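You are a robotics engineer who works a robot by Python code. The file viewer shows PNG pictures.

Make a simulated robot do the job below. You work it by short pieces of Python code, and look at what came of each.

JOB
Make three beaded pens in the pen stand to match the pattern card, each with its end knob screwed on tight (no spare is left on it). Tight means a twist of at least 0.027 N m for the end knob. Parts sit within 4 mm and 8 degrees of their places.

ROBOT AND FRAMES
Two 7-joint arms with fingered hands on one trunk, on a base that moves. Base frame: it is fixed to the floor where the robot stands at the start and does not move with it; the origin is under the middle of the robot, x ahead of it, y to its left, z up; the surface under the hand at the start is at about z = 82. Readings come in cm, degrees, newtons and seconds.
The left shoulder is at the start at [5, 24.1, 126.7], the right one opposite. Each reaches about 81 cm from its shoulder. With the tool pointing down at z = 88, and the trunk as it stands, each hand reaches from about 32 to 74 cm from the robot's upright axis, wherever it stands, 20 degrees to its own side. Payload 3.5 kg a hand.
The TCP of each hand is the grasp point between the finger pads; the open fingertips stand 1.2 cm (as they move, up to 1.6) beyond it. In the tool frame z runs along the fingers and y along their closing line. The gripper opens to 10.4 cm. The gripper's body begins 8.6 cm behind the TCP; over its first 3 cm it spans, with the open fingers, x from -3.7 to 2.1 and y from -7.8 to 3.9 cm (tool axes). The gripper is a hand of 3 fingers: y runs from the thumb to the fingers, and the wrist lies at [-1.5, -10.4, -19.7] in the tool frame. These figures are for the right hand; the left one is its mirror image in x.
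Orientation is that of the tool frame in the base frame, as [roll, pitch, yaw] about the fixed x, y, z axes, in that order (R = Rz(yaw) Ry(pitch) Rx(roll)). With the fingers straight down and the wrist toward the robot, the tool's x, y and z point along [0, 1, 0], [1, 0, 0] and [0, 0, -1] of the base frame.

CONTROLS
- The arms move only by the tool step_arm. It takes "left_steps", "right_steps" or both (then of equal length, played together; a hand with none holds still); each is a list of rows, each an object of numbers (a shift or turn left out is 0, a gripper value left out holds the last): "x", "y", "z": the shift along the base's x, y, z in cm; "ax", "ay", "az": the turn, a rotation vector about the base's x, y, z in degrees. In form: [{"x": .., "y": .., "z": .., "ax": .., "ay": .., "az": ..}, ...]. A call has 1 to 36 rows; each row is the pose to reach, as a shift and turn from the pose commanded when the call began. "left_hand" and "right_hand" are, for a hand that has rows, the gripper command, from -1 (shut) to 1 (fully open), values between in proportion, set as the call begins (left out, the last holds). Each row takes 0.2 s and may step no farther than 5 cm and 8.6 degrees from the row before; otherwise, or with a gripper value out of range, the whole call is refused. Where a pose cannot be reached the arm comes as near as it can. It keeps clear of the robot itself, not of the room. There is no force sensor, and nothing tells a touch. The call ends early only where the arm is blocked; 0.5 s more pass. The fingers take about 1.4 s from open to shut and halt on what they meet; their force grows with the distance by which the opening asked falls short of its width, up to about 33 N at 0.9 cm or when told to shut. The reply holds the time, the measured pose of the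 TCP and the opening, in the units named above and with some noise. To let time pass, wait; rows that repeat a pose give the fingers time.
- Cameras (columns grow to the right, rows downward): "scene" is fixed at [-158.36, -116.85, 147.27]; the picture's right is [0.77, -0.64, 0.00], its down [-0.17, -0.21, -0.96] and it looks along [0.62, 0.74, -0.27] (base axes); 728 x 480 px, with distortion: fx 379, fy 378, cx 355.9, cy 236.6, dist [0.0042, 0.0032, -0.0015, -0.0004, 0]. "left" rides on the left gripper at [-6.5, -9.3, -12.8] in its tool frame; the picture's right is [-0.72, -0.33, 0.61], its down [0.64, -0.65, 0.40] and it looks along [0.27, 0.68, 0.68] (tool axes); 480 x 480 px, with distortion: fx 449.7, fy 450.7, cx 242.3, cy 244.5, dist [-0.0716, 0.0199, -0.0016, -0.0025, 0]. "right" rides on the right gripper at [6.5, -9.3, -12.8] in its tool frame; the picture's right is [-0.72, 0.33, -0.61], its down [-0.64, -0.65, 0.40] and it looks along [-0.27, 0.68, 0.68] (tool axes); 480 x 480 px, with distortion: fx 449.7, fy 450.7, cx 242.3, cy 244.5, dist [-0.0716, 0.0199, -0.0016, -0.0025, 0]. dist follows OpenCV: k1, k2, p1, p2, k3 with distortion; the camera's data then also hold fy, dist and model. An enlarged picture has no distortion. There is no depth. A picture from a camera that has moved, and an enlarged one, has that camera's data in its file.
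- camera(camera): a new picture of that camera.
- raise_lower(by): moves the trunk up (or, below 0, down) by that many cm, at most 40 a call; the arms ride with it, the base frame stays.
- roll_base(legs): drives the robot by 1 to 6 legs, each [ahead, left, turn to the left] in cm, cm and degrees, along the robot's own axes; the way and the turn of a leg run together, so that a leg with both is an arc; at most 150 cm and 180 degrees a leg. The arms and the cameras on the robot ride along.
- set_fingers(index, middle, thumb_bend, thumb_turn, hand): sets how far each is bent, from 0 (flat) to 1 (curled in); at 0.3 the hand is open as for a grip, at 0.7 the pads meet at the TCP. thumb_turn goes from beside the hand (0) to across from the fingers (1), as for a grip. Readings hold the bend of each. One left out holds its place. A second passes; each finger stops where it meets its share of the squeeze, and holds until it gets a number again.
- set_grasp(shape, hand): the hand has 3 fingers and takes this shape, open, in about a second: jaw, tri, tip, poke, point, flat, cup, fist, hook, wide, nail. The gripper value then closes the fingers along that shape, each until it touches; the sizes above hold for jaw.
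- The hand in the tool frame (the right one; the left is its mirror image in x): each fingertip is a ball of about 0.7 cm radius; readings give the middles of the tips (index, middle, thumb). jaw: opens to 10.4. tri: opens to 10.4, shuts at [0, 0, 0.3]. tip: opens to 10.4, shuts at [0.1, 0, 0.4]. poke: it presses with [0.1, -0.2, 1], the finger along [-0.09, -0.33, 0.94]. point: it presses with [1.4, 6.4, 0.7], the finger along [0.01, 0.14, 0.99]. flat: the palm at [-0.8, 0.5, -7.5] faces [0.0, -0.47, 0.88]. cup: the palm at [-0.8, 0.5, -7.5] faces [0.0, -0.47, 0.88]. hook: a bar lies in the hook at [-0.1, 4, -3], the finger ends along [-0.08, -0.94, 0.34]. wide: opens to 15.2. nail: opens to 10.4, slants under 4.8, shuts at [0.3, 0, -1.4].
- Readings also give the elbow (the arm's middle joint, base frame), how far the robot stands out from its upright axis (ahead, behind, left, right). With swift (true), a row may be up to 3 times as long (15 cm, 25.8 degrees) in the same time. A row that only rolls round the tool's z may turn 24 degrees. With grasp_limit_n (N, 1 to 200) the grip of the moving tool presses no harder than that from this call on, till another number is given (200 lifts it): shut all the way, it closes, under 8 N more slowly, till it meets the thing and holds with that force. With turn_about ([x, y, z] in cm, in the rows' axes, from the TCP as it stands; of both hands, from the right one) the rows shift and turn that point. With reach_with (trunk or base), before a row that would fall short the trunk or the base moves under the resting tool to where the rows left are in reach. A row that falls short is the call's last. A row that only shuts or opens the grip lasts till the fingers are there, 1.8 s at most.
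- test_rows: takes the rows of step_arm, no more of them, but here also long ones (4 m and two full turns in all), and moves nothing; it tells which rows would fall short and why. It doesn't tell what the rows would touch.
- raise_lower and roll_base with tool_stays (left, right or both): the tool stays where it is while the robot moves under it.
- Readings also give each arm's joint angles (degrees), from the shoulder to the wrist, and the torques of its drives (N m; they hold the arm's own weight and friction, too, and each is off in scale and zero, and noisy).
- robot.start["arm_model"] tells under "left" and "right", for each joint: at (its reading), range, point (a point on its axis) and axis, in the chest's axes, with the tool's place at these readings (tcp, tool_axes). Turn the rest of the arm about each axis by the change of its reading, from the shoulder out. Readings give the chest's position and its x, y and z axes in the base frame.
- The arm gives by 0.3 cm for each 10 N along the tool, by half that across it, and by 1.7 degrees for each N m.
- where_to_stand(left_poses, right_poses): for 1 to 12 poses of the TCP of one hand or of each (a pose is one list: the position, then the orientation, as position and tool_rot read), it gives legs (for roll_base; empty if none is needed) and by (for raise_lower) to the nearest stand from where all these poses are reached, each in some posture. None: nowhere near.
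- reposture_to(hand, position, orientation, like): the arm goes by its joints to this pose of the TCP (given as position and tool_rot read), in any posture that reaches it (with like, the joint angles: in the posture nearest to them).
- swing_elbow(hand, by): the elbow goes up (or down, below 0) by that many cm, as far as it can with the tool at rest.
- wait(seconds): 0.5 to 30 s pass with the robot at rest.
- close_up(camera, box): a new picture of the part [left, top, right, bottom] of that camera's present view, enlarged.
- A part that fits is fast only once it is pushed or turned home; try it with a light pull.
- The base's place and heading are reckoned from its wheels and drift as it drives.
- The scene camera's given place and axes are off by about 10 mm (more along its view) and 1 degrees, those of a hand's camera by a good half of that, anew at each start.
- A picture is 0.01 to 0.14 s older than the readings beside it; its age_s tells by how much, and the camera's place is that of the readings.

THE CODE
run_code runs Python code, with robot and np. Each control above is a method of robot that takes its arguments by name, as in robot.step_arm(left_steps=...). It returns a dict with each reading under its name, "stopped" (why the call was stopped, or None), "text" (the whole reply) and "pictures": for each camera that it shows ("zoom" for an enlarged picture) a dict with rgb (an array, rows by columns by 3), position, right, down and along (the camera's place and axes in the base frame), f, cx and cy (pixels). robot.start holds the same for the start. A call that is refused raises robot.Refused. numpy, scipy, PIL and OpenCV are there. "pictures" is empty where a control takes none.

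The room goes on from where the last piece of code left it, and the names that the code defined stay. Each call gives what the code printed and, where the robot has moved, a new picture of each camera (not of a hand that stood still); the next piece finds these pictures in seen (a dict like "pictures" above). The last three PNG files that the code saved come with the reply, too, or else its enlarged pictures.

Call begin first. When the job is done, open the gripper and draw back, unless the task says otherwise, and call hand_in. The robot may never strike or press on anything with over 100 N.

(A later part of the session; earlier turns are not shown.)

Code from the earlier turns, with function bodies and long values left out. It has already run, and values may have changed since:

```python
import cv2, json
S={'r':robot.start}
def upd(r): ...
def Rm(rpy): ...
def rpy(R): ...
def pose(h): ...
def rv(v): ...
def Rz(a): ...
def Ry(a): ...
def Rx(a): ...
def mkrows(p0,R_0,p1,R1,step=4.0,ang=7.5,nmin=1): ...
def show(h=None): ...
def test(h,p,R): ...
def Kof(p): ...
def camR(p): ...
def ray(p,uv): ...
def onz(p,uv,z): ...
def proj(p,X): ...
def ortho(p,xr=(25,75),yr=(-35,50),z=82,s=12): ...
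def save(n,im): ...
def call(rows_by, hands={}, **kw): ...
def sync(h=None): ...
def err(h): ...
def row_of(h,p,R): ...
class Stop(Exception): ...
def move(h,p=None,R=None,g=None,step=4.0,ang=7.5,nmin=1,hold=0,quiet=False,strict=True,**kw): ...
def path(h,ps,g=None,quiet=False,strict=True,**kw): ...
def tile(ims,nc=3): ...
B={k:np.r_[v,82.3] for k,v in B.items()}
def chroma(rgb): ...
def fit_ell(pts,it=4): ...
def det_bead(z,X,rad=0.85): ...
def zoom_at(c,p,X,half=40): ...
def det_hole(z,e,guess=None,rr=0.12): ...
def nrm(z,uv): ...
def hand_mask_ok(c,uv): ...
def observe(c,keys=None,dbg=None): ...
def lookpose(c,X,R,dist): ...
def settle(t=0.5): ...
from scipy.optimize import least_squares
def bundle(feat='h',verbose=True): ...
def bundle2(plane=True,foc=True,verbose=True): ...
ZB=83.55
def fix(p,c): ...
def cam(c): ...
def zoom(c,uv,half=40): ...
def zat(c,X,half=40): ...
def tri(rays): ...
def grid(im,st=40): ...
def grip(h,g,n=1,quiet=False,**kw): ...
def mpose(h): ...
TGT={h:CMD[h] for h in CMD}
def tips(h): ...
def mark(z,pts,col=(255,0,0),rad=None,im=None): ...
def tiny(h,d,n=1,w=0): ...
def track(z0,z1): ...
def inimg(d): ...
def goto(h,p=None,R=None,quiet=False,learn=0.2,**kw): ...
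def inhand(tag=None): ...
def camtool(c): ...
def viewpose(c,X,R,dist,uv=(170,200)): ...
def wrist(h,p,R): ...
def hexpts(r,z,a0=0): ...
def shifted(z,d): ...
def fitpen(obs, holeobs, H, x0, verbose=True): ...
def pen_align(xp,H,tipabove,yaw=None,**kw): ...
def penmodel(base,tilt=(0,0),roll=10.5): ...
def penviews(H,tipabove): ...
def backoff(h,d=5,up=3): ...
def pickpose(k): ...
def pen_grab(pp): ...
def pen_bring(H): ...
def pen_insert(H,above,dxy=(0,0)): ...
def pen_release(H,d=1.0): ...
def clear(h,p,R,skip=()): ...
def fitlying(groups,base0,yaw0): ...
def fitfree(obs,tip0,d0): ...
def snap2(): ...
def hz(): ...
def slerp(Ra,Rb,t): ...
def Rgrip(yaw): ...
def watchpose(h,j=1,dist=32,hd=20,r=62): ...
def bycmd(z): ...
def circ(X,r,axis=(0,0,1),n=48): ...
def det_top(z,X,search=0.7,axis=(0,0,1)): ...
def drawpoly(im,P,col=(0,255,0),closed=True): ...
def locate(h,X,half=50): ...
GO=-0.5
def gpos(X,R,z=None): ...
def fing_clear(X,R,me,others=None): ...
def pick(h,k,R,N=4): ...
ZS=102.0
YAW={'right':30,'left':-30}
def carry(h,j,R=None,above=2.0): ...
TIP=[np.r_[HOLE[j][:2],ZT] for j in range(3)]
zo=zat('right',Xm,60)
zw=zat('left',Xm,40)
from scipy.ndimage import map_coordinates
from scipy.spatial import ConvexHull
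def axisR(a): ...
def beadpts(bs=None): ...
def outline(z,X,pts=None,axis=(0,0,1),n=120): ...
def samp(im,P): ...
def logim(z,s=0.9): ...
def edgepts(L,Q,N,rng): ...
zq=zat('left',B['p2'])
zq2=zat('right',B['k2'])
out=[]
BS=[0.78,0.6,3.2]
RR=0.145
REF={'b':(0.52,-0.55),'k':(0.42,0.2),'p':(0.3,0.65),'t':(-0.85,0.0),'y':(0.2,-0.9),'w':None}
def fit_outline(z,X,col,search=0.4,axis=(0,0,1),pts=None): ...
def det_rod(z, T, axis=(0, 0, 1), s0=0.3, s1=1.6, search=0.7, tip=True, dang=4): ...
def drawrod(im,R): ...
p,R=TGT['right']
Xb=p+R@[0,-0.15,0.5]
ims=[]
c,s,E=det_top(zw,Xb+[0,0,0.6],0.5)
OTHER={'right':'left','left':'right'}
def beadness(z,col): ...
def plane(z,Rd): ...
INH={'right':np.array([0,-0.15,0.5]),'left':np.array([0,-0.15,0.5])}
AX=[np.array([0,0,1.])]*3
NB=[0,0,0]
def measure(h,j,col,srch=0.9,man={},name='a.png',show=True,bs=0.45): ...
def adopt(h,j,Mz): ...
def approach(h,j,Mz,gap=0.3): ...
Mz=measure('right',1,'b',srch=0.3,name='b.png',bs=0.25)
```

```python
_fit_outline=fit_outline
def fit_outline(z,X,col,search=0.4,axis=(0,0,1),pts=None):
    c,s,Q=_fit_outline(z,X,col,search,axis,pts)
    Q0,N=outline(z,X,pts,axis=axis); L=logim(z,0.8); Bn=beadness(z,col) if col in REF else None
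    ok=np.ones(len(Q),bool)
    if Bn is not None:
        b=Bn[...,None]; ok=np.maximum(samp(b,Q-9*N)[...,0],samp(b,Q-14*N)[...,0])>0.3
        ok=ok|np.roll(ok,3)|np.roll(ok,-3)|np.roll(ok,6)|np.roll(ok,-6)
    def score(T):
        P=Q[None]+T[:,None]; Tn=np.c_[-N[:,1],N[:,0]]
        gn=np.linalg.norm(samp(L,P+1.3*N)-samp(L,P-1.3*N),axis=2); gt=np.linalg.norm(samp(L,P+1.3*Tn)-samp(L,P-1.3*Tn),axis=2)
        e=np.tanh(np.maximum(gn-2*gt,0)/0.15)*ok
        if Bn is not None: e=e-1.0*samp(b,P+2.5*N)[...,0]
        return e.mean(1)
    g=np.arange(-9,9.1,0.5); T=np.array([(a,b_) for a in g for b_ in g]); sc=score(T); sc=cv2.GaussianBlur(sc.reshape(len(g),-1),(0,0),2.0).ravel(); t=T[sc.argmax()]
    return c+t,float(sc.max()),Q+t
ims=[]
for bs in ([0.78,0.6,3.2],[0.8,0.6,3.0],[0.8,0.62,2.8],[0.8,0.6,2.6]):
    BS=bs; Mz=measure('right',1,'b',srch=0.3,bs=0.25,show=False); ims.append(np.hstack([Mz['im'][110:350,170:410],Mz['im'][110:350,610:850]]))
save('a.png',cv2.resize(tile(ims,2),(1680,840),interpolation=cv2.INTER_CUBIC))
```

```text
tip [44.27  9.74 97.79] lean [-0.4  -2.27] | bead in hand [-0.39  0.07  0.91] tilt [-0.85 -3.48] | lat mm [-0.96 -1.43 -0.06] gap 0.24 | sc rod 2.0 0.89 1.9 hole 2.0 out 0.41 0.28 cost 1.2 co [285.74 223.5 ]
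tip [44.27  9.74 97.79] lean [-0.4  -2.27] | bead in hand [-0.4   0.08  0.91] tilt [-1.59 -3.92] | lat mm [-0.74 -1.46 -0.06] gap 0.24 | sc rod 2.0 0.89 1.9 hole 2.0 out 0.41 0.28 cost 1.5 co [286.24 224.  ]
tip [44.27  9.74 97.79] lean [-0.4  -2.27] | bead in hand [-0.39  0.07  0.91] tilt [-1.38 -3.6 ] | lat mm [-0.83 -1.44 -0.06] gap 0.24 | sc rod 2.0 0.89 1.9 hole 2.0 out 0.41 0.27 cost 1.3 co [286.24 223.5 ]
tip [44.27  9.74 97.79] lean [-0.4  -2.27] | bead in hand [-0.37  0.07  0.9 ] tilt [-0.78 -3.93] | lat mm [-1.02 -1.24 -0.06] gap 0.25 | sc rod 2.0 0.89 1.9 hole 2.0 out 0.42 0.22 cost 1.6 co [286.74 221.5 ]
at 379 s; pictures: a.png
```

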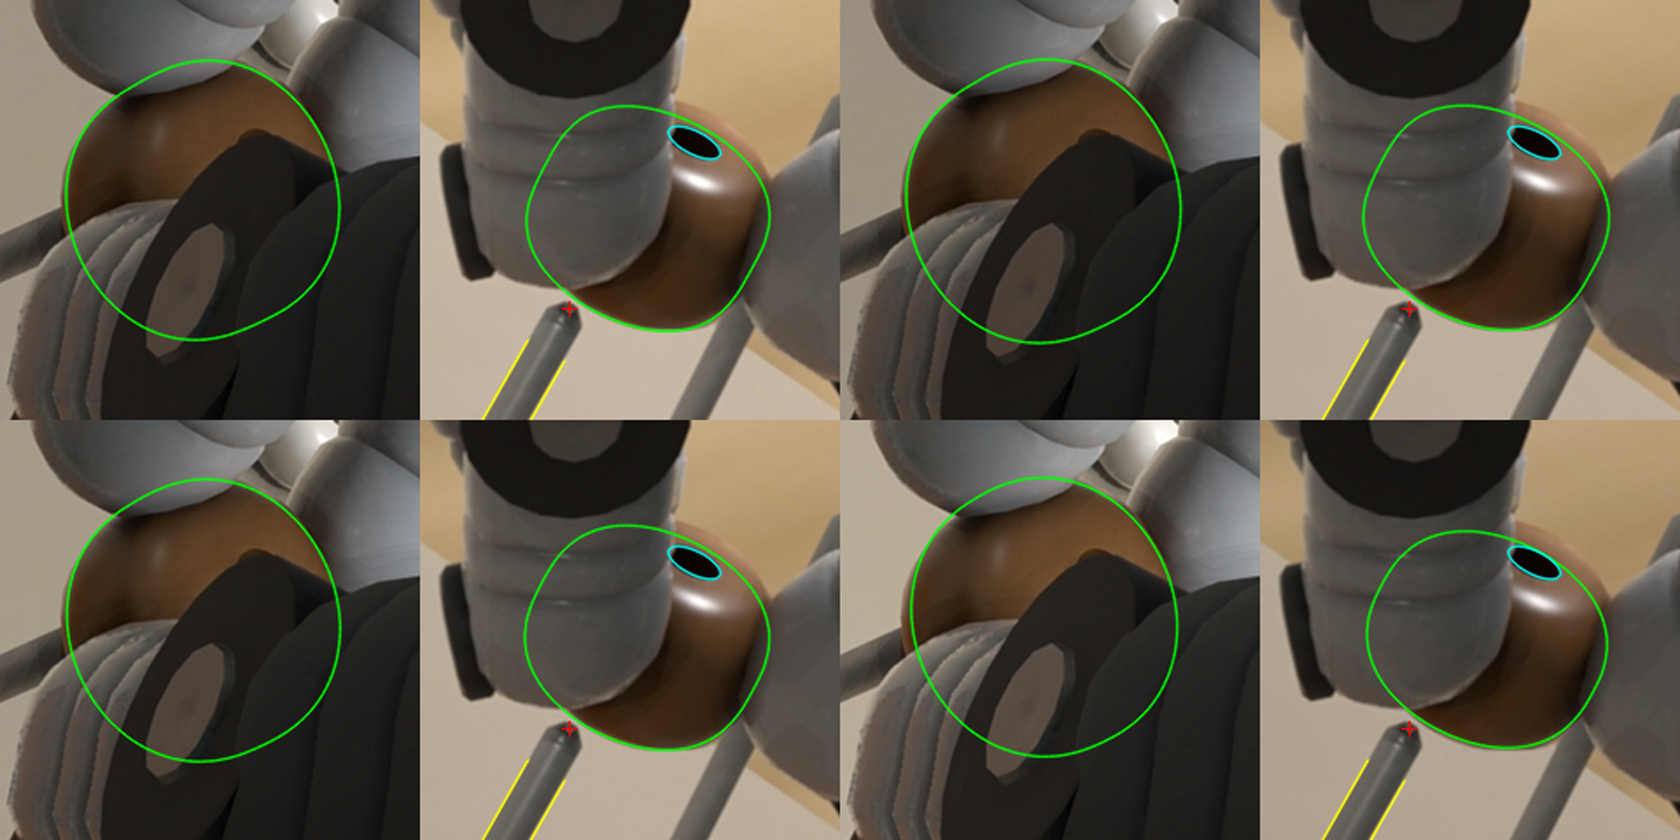

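```python
BS=[0.8,0.62,3.1]
Mz=measure('right',1,'b',srch=0.3,bs=0.25,show=False)
approach('right',1,Mz)
Mz=measure('right',1,'b',srch=0.3,bs=0.25)
```

```text
tip [44.27  9.74 97.79] lean [-0.4  -2.27] | bead in hand [-0.42  0.06  0.91] tilt [-1.76 -1.61] | lat mm [-0.72 -1.93 -0.08] gap 0.24 | sc rod 2.0 0.89 1.9 hole 2.0 out 0.41 0.29 cost 0.4 co [286.24 226.5 ]
tip [44.22  9.85 97.82] lean [-0.47 -2.15] | bead in hand [-0.34  0.01  0.89] tilt [-2.48 -1.3 ] | lat mm [-0.32 -0.69 -0.03] gap 0.29 | sc rod 2.0 0.85 1.9 hole 2.0 out 0.41 0.30 cost 0.4 co [286.57 210.76]
at 381 s; pictures: scene, a.png
```

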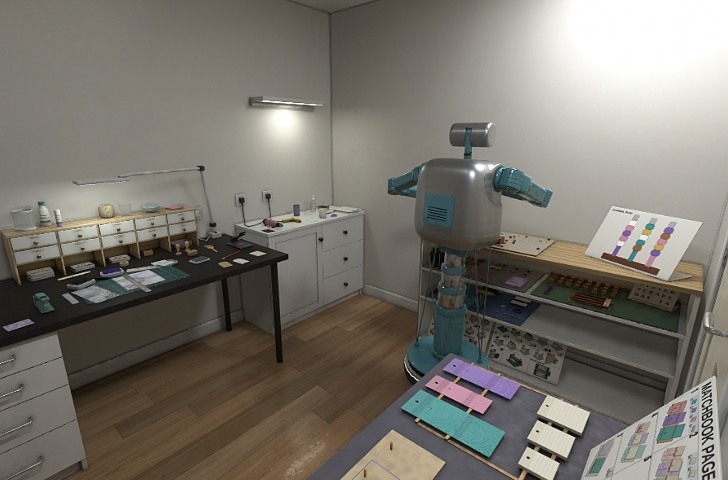

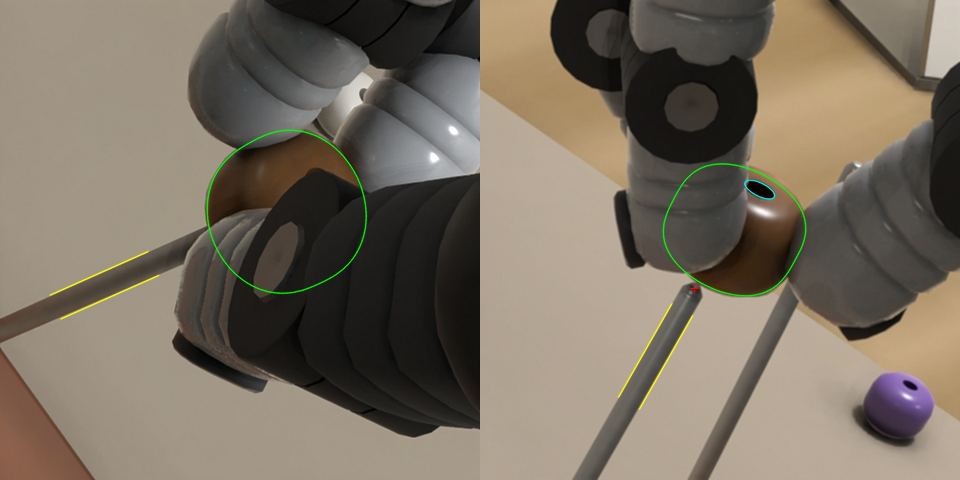

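```python
def inhand_shift(h,z0,uv):
    z1=zoom(h,uv,40); a=z0['rgb'].astype('f4'); b=z1['rgb'].astype('f4'); return z1
def descend(h,j,Mz,depth,first=True):
    p=TGT[h][0]
    if first:
        adopt(h,j,Mz); p1=p-Mz['lat']-(Mz['gap']-0.05)*AX[j]; p2=p-Mz['lat']-(Mz['gap']+depth)*AX[j]
        goto(h,p1,step=0.1,quiet=True,learn=0); goto(h,p2,step=0.08,quiet=True,learn=0)
    else: goto(h,p-depth*AX[j],step=0.12,quiet=True,learn=0)
    settle()
UVB={'right':(236,325),'left':(248,325)}
def peek(h,j):
    return [zoom(h,UVB[h],50)['rgb'],zat(OTHER[h],TIP[j]+[0,0,0.3],40)['rgb']]
i0=peek('right',1); descend('right',1,Mz,0.4); i1=peek('right',1)
save('a.png',tile([i0[0],i1[0],i0[1],i1[1]],2))
```

```text
at 384 s; pictures: scene, right, a.png
```

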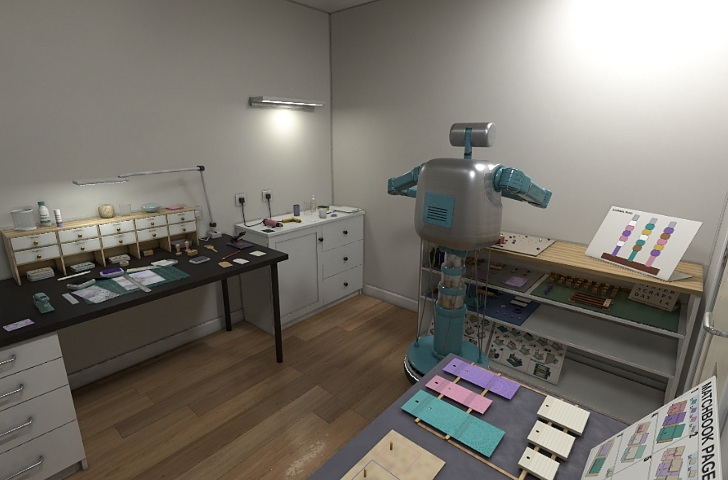

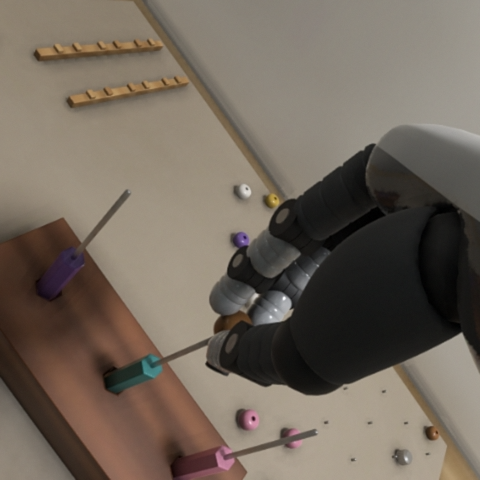

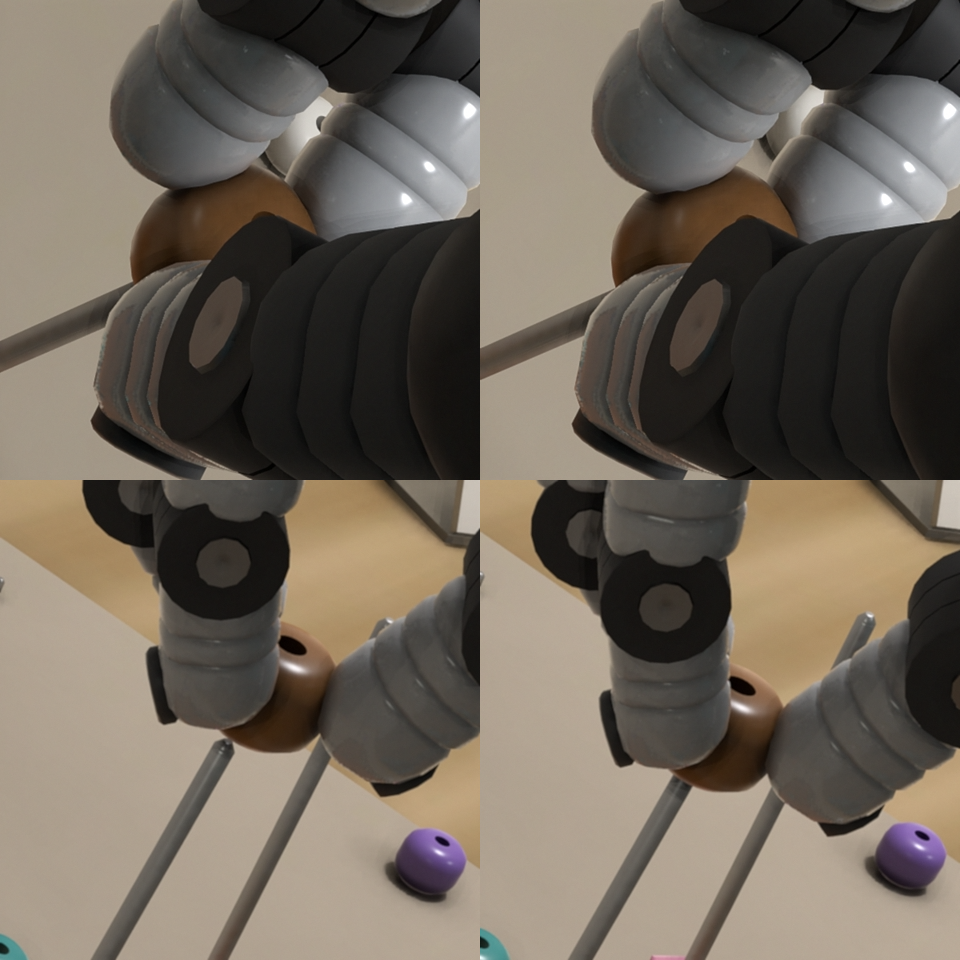

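```python
def release(h,j,more=1.0):
    descend(h,j,None,more,first=False); i1=peek(h,j)
    grip(h,GO,quiet=True); settle()
    goto(h,np.r_[TGT[h][0][:2],ZS],step=1.2,quiet=True); settle()
    z=zat(OTHER[h],np.r_[TIP[j][:2],94.3],70); NB[j]+=1
    save('a.png',tile([i1[0],i1[1],z['rgb']]))
release('right',1)
```

```text
at 390 s; pictures: scene, right, a.png
```

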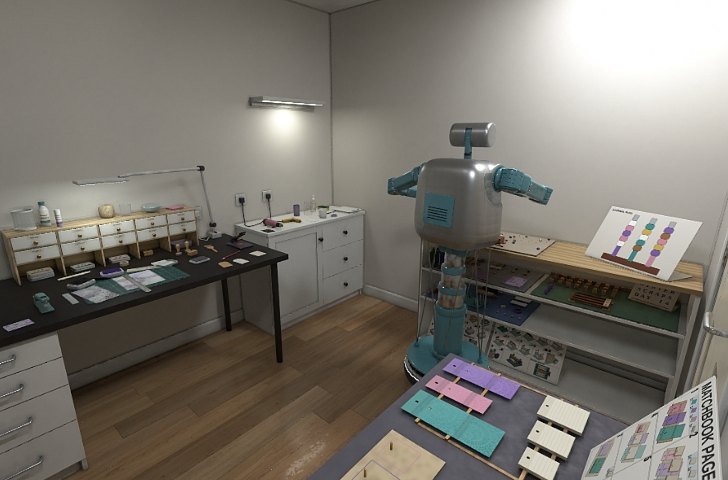

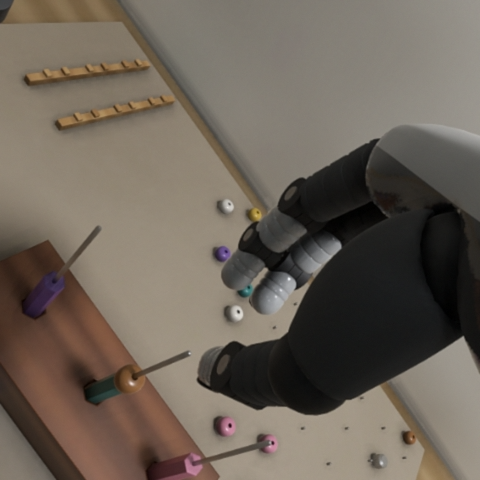

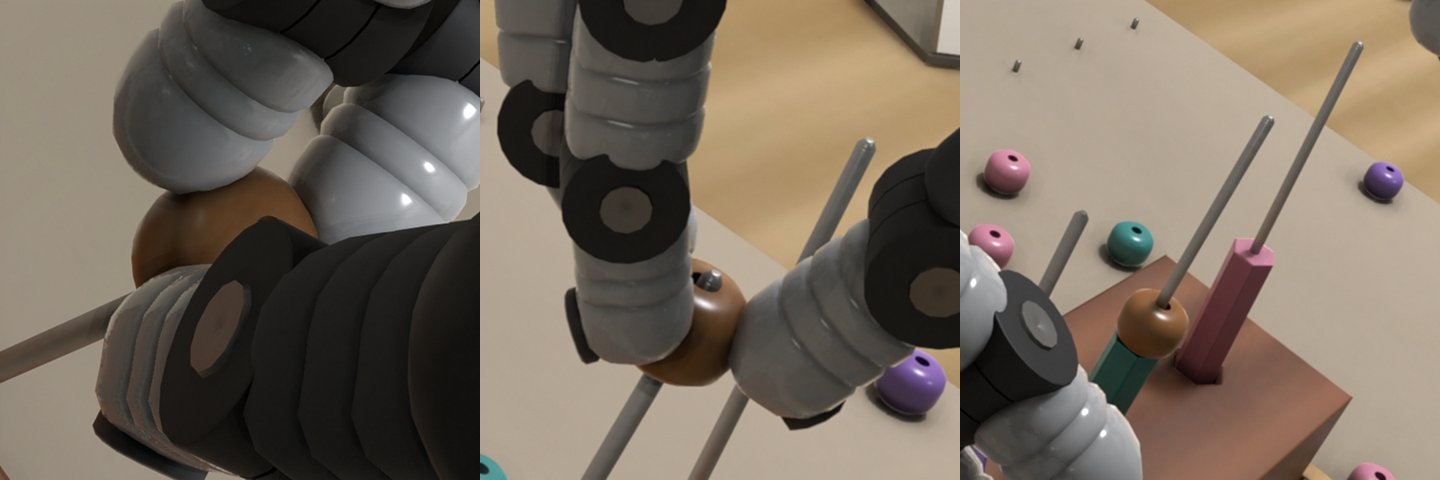

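```python
del B['b2']
def options(h,k,yaws,Rf=None):
    X=B[k]
    for y in yaws:
        R=(Rf or Rgrip)(y); p=gpos(X,R)
        cs=[clear(h,p+[0,0,dz],R) for dz in (0,3,6,9,12,15,18)]
        print(k,y,{n:min(c[n] for c in cs) for n in ('rod','stand','wall')},fing_clear(X,R,k),test(h,p,R).split('\n')[0][:70])
def fetch(h,k,yaw,N=4):
    R=Rgrip(yaw) if np.isscalar(yaw) else yaw; X=B[k]
    p=TGT[h][0]
    if p[2]<ZS-0.5: goto(h,np.r_[p[:2],ZS],quiet=True)
    goto(h,np.r_[gpos(X,R)[:2],ZS],R,quiet=True)
    if abs(S['r'][h+'_finger_gap']-2.5)>0.35: grip(h,GO)
    goto(h,gpos(X,R)+[0,0,5],step=3,quiet=True)
    pick(h,k,R,N)
options('right','t3',[20,35,50,65]); options('right','p2',[0,20]); options('right','k1',[10,30,50]); options('right','k2',[40,55,70,85]); options('right','k3',[20,50,70,90,100])
```

```text
t3 20 {'rod': (4.1, 0.0, 2.0), 'stand': (3.8, 8.0), 'wall': (22.0, 9.0)} (6.57, 0.94) every row is in reach
t3 35 {'rod': (6.8, 0.0, 2.0), 'stand': (4.7, 8.0), 'wall': (22.2, 9.0)} (6.55, 0.86) every row is in reach
t3 50 {'rod': (7.2, 6.0, 2.0), 'stand': (4.5, 9.0), 'wall': (22.7, 9.0)} (6.71, 0.8) every row is in reach
t3 65 {'rod': (7.2, 6.0, 2.0), 'stand': (3.8, 9.0), 'wall': (23.3, 9.0)} (7.03, 1.09) every row is in reach
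p2 0 {'rod': (12.4, 0.0, 2.0), 'stand': (13.0, 0.0), 'wall': (24.9, 9.0)} (9.52, 12.8) every row is in reach
p2 20 {'rod': (17.2, 0.0, 2.0), 'stand': (16.7, 0.0), 'wall': (24.9, 9.0)} (9.61, 12.1) every row is in reach
k1 10 {'rod': (-2.4, 0.0, 2.0), 'stand': (3.7, 8.0), 'wall': (17.1, 9.0)} (2.14, 0.86) every row is in reach
k1 30 {'rod': (1.7, 0.0, 2.0), 'stand': (4.7, 8.0), 'wall': (17.4, 9.0)} (2.36, 0.67) every row is in reach
k1 50 {'rod': (6.2, 0.0, 2.0), 'stand': (5.8, 7.0), 'wall': (17.9, 9.0)} (2.19, 1.15) every row is in reach
k2 40 {'rod': (2.3, 1.0, 2.0), 'stand': (0.7, 8.0), 'wall': (20.1, 9.0)} (4.66, 2.43) every row is in reach
k2 55 {'rod': (4.7, 7.0, 2.0), 'stand': (1.6, 8.0), 'wall': (20.6, 9.0)} (4.58, 1.88) every row is in reach
k2 70 {'rod': (5.8, 7.0, 2.0), 'stand': (2.6, 8.0), 'wall': (21.1, 6.0)} (4.69, 1.55) every row is in reach
k2 85 {'rod': (5.9, 6.0, 2.0), 'stand': (3.6, 8.0), 'wall': (20.3, 2.0)} (4.98, 1.56) every row is in reach
k3 20 {'rod': (3.0, 9.0, 2.0), 'stand': (0.5, 10.0), 'wall': (33.7, 9.0)} (18.27, 7.85) every row is in reach
k3 50 {'rod': (2.3, 9.0, 2.0), 'stand': (-0.6, 10.0), 'wall': (34.4, 9.0)} (18.23, 8.37) every row is in reach
k3 70 {'rod': (2.5, 9.0, 2.0), 'stand': (-0.5, 10.0), 'wall': (35.1, 6.0)} (18.53, 9.09) every row is in reach
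k3 90 {'rod': (3.2, 9.0, 2.0), 'stand': (0.2, 10.0), 'wall': (33.2, 2.0)} (19.06, 9.68) every row is in reach
k3 100 {'rod': (3.6, 9.0, 2.0), 'stand': (0.6, 10.0), 'wall': (31.2, 2.0)} (19.35, 9.9) every row is in reach
at 390 s; pictures: scene
```

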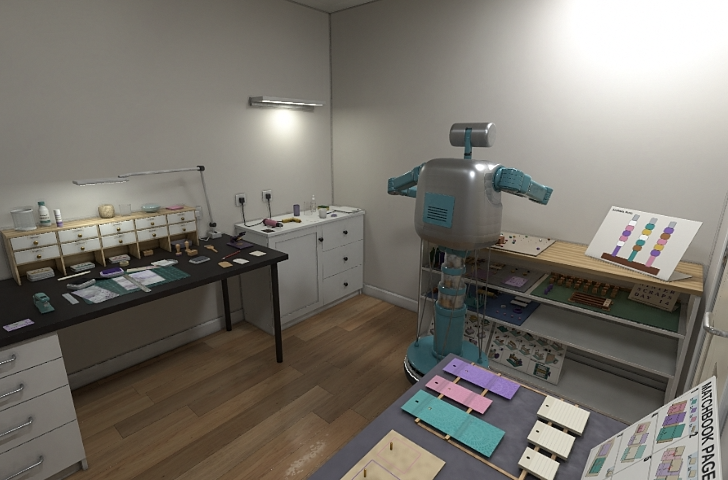

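```python
YB=-0.08
def align(h,j,col,R=None,docarry=True):
    if docarry:
        p=TGT[h][0]; R=Rgrip(YAW[h]) if R is None else R
        goto(h,np.r_[p[:2],ZS],step=2.5,quiet=True)
        q=TIP[j]+[0,0,0.6+1.2]-R@INH[h]
        goto(h,np.r_[q[:2],ZS],R,step=2.5,ang=5,quiet=True); goto(h,q,step=1,quiet=True); settle()
    Mz=measure(h,j,col,show=False); ims=[Mz['im']]
    for it in range(4):
        if not Mz['ok']: print('NOT OK'); break
        if it>0 and np.linalg.norm(Mz['lat'])<0.09 and 0.1<Mz['gap']<0.6: break
        approach(h,j,Mz); Mz=measure(h,j,col,srch=0.35,bs=0.3,show=False)
    save('b.png',np.vstack([ims[0],Mz['im']])[:, :]); return Mz
fetch('right','t3',35)
Mz=align('right',1,'t')
```

```text
locate [53.29 -2.85 84.15] [53.25 -2.97 84.15] score 1.29
right at [53.34 -2.96 84.31] e [ 0.01 -0.11  0.25] [ 0.14 -0.02  0.2 ] off [-0.15  0.23  0.09] gap 2.41 q [60.6, 22.1, -84.1, 80.3, 36.6, -42.8, 36.9]
right -1 gap 0.31 [[0.92, 0.84, 0.41], [-0.8, 0.41, 0.45], [0.02, -1.54, 0.27]] [0.68, 0.7, 0.66, 1.0]
[[0.92, 0.84, 0.41], [-0.85, 0.52, 0.42], [0.02, -1.46, 0.38]]
tip [44.12  9.8  97.79] lean [-1.12 -2.14] | bead in hand [-0.01 -0.15  0.89] tilt [-1.54  0.75] | lat mm [-1.61  2.87  0.08] gap 1.21 | sc rod 2.0 0.86 1.9 hole 1.9 out 0.55 0.39 cost 0.3 co [285.68 190.89]
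tip [44.14  9.77 97.73] lean [-1.16 -2.06] | bead in hand [-0.03 -0.01  0.93] tilt [-2.53 -0.38] | lat mm [1.21 1.05 0.06] gap 0.33 | sc rod 2.0 0.86 2.0 hole 1.9 out 0.58 0.36 cost 0.5 co [285.71 207.5 ]
tip [44.15  9.74 97.72] lean [-1.19 -2.02] | bead in hand [-0.04 -0.02  0.88] tilt [-2.63 -0.08] | lat mm [-0.14  0.09  0.  ] gap 0.36 | sc rod 2.0 0.87 1.9 hole 1.9 out 0.57 0.36 cost 0.4 co [293.55 210.39]
at 410 s; pictures: scene, right, a.png, b.png
```

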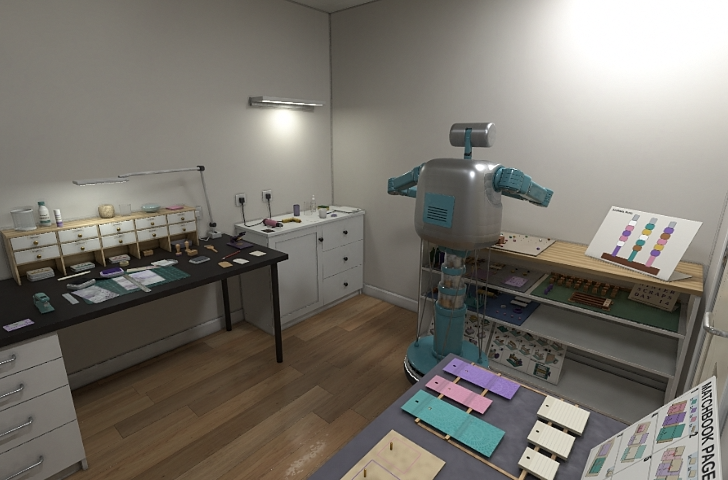

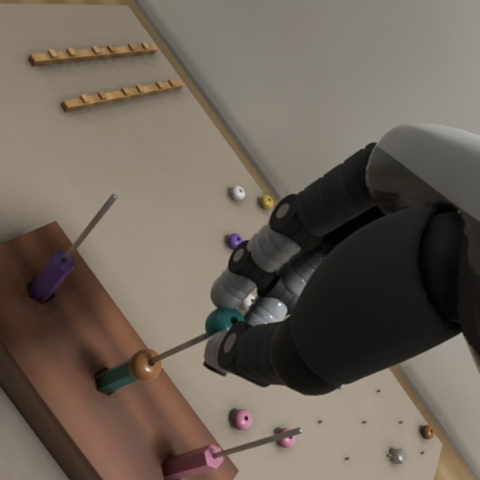

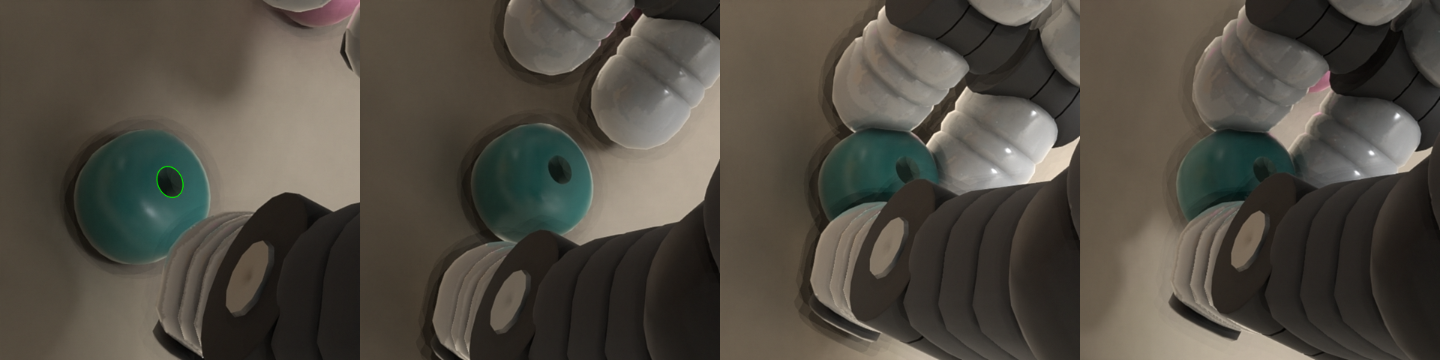

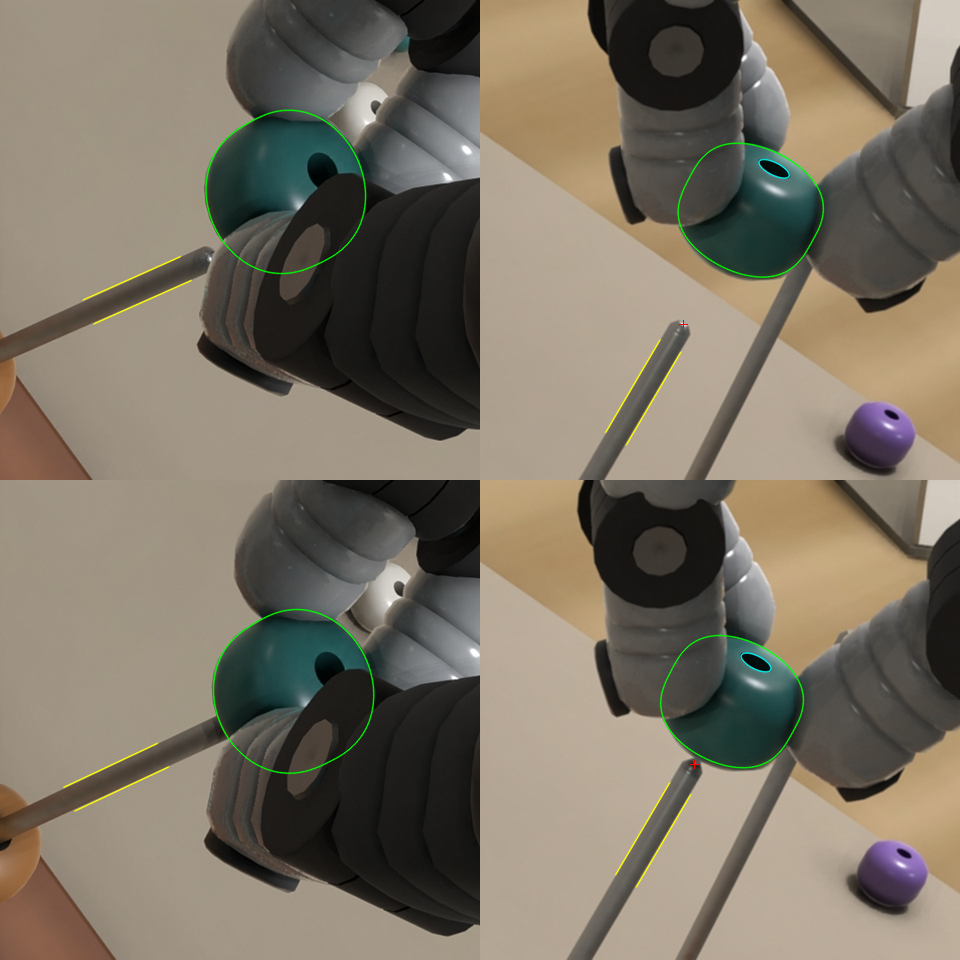

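```python
def bead_px(h,col,X0=None):
    z=zoom(h,UVB[h],50); return z
def slip(za,zb,h,col,Xt):
    # Xt: bead in the tool frame, as the hand's own camera sees it
    out=[]
    for z in (za,zb):
        q=bycmd(z); p,R=TGT[h]; out.append(fit_outline(q,p+R@Xt,col,0.3 if z is zb else 0.12)[0])
    return np.linalg.norm(out[1]-out[0])/(za['f']/17.)
def thread(h,j,Mz,col,total=1.4):
    assert Mz['ok'] and np.linalg.norm(Mz['lat'])<0.12
    p,R=TGT[h]; q=bycmd(Mz['zo']); o,d=ray(q,Mz['co']); Xt=R.T@(o+d*np.dot(Mz['X']-o,d)-p)
    z0=zoom(h,UVB[h],50)
    descend(h,j,Mz,0.4); z1=zoom(h,UVB[h],50); s1=slip(z0,z1,h,col,Xt); w1=zat(OTHER[h],TIP[j]+[0,0,0.3],40)['rgb']
    print('slip',round(s1,3))
    if s1>0.13: save('c.png',tile([z0['rgb'],z1['rgb'],w1])); raise Stop()
    descend(h,j,None,total-0.4,first=False); z2=zoom(h,UVB[h],50); s2=slip(z0,z2,h,col,Xt); w2=zat(OTHER[h],TIP[j]+[0,0,0.3],40)['rgb']
    print('slip',round(s2,3))
    if s2>0.2: save('c.png',tile([z0['rgb'],z2['rgb'],w2])); raise Stop()
    letgo(h,j,[z2['rgb'],w2])
def letgo(h,j,ims=[]):
    grip(h,GO,quiet=True); settle()
    goto(h,np.r_[TGT[h][0][:2],ZS],step=1.2,quiet=True); settle()
    z=zat(OTHER[h],np.r_[TIP[j][:2],94.3],70); NB[j]+=1
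    save('c.png',tile([cv2.resize(i,(360,360)) for i in ims+[z['rgb']]]))
thread('right',1,Mz,'t'); del B['t3']
```

```text
slip 0.0
slip 0.0
at 420 s; pictures: scene, right, c.png
```

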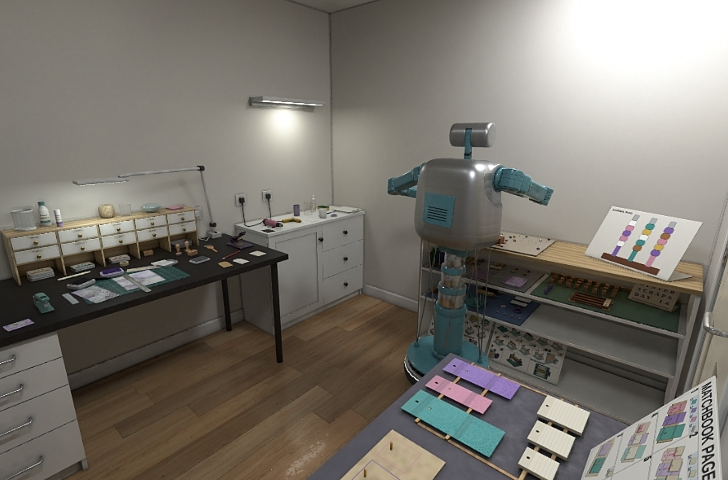

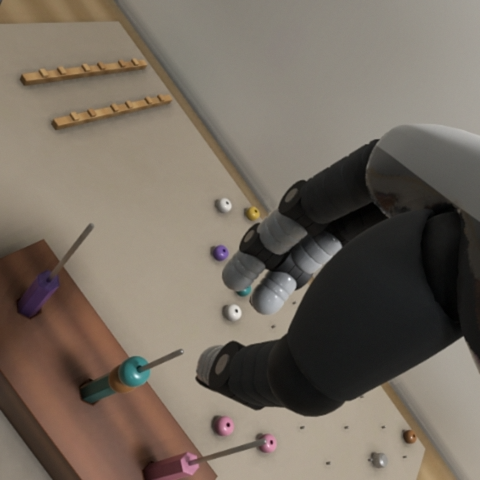

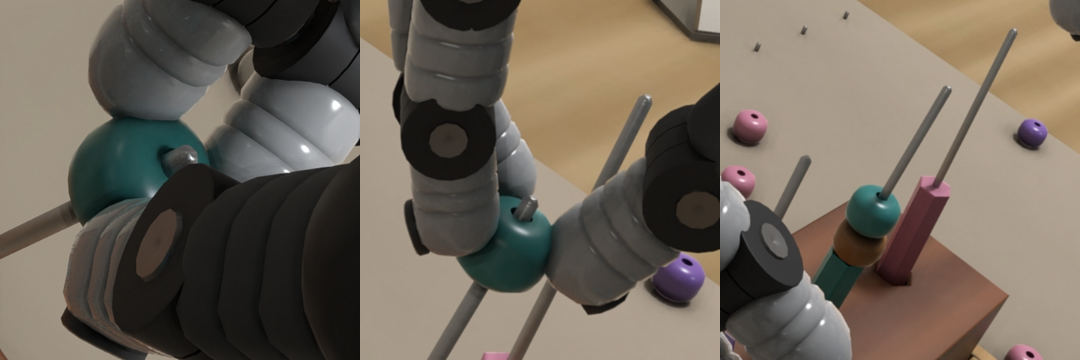

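```python
def findtip(j,srch=0.9):
    T=TIP[j].copy(); T[2]=97.75; free=6.5-1.2*NB[j]; zs=[zat(c,T-[0,0,0.5],40) for c in ('right','left')]
    Rs=[det_rod(z,T,AX[j],s0=0.4,s1=min(1.8,free-0.8),search=srch) for z in zs]
    X,e=tri([ray(z,R['tip']) for z,R in zip(zs,Rs)]); n=[plane(z,R)[1] for z,R in zip(zs,Rs)]; ax=np.cross(*n); ax*=np.sign(ax[2])/np.linalg.norm(ax)
    print(j,X,e,np.degrees(ax[:2]),[(round(R['score'],1),round(R['ts'],2)) for R in Rs])
    return X,ax,[drawrod(z['rgb'].copy(),R) for z,R in zip(zs,Rs)]
ims=[]
for j in range(3):
    X,ax,im=findtip(j); ims+=[cv2.resize(i,(240,240)) for i in im]; TIP[j]=X; AX[j]=ax
save('c.png',tile(ims,6))
fetch('right','p2',15)
```

```text
0 [42.82 16.69 97.76] [0.026, 0.026] [-1.84  0.54] [(1.6, 0.92), (1.9, 0.96)]
1 [44.05  9.8  97.76] [0.021, 0.021] [-1.42 -1.93] [(1.9, 0.85), (2.0, 0.87)]
2 [45.87  4.2  97.79] [0.028, 0.028] [1.64 1.71] [(1.6, 0.67), (1.9, 0.92)]
locate [ 52.73 -18.16  84.15] [ 52.78 -18.2   84.15] score 1.41
right at [ 52.83 -18.15  84.3 ] e [0.03 0.01 0.24] [ 0.03 -0.1   0.1 ] off [-0.16  0.24  0.09] gap 2.39 q [56.3, 42.3, -81.0, 93.6, 27.2, -46.5, 55.1]
right -1 gap 0.48 [[0.93, 0.78, 0.45], [-0.76, 0.9, 0.4], [0.02, -1.44, 0.45]] [0.69, 0.68, 0.68, 1.0]
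[[0.82, 0.79, 0.38], [-0.76, 0.9, 0.4], [-0.04, -1.33, 0.4]]
at 431 s; pictures: scene, right, c.png, a.png
```

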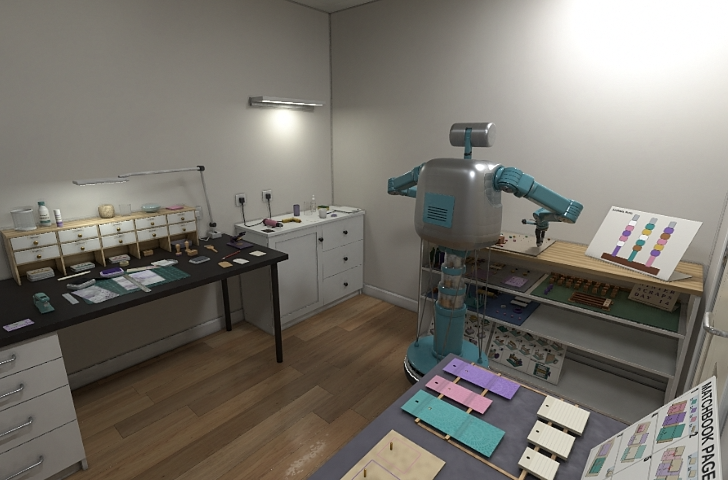

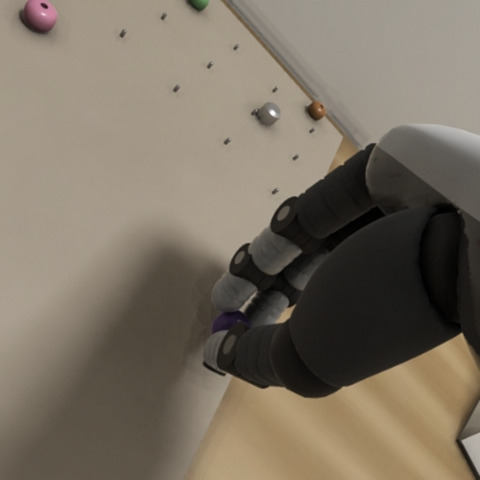

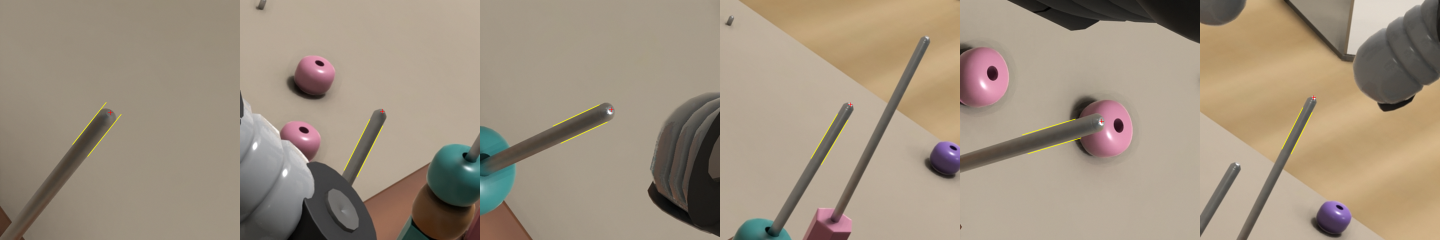

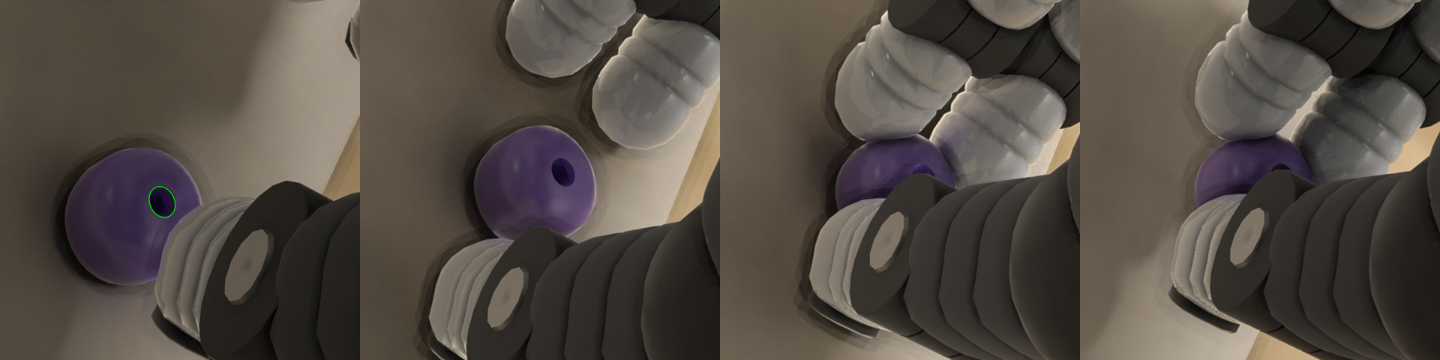

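```python
Mz=align('right',2,'p'); save('b.png',Mz['im'])
thread('right',2,Mz,'p'); del B['p2']
```

```text
tip [45.9   4.2  97.79] lean [1.52 1.88] | bead in hand [-0.35  0.02  0.87] tilt [-4.44 -1.75] | lat mm [ 1.75 -2.7   0.04] gap 1.21 | sc rod 1.9 0.91 1.9 hole 1.8 out 0.52 0.28 cost 1.0 co [346.54 208.9 ]
tip [45.87  4.26 97.78] lean [1.49 1.95] | bead in hand [-0.35 -0.    0.93] tilt [-2.37 -0.22] | lat mm [-0.12 -0.75  0.03] gap 0.23 | sc rod 1.9 0.84 1.7 hole 1.8 out 0.47 0.30 cost 0.3 co [288.22 216.69]
slip 0.006
slip 0.044
at 448 s; pictures: scene, right, b.png, c.png
```

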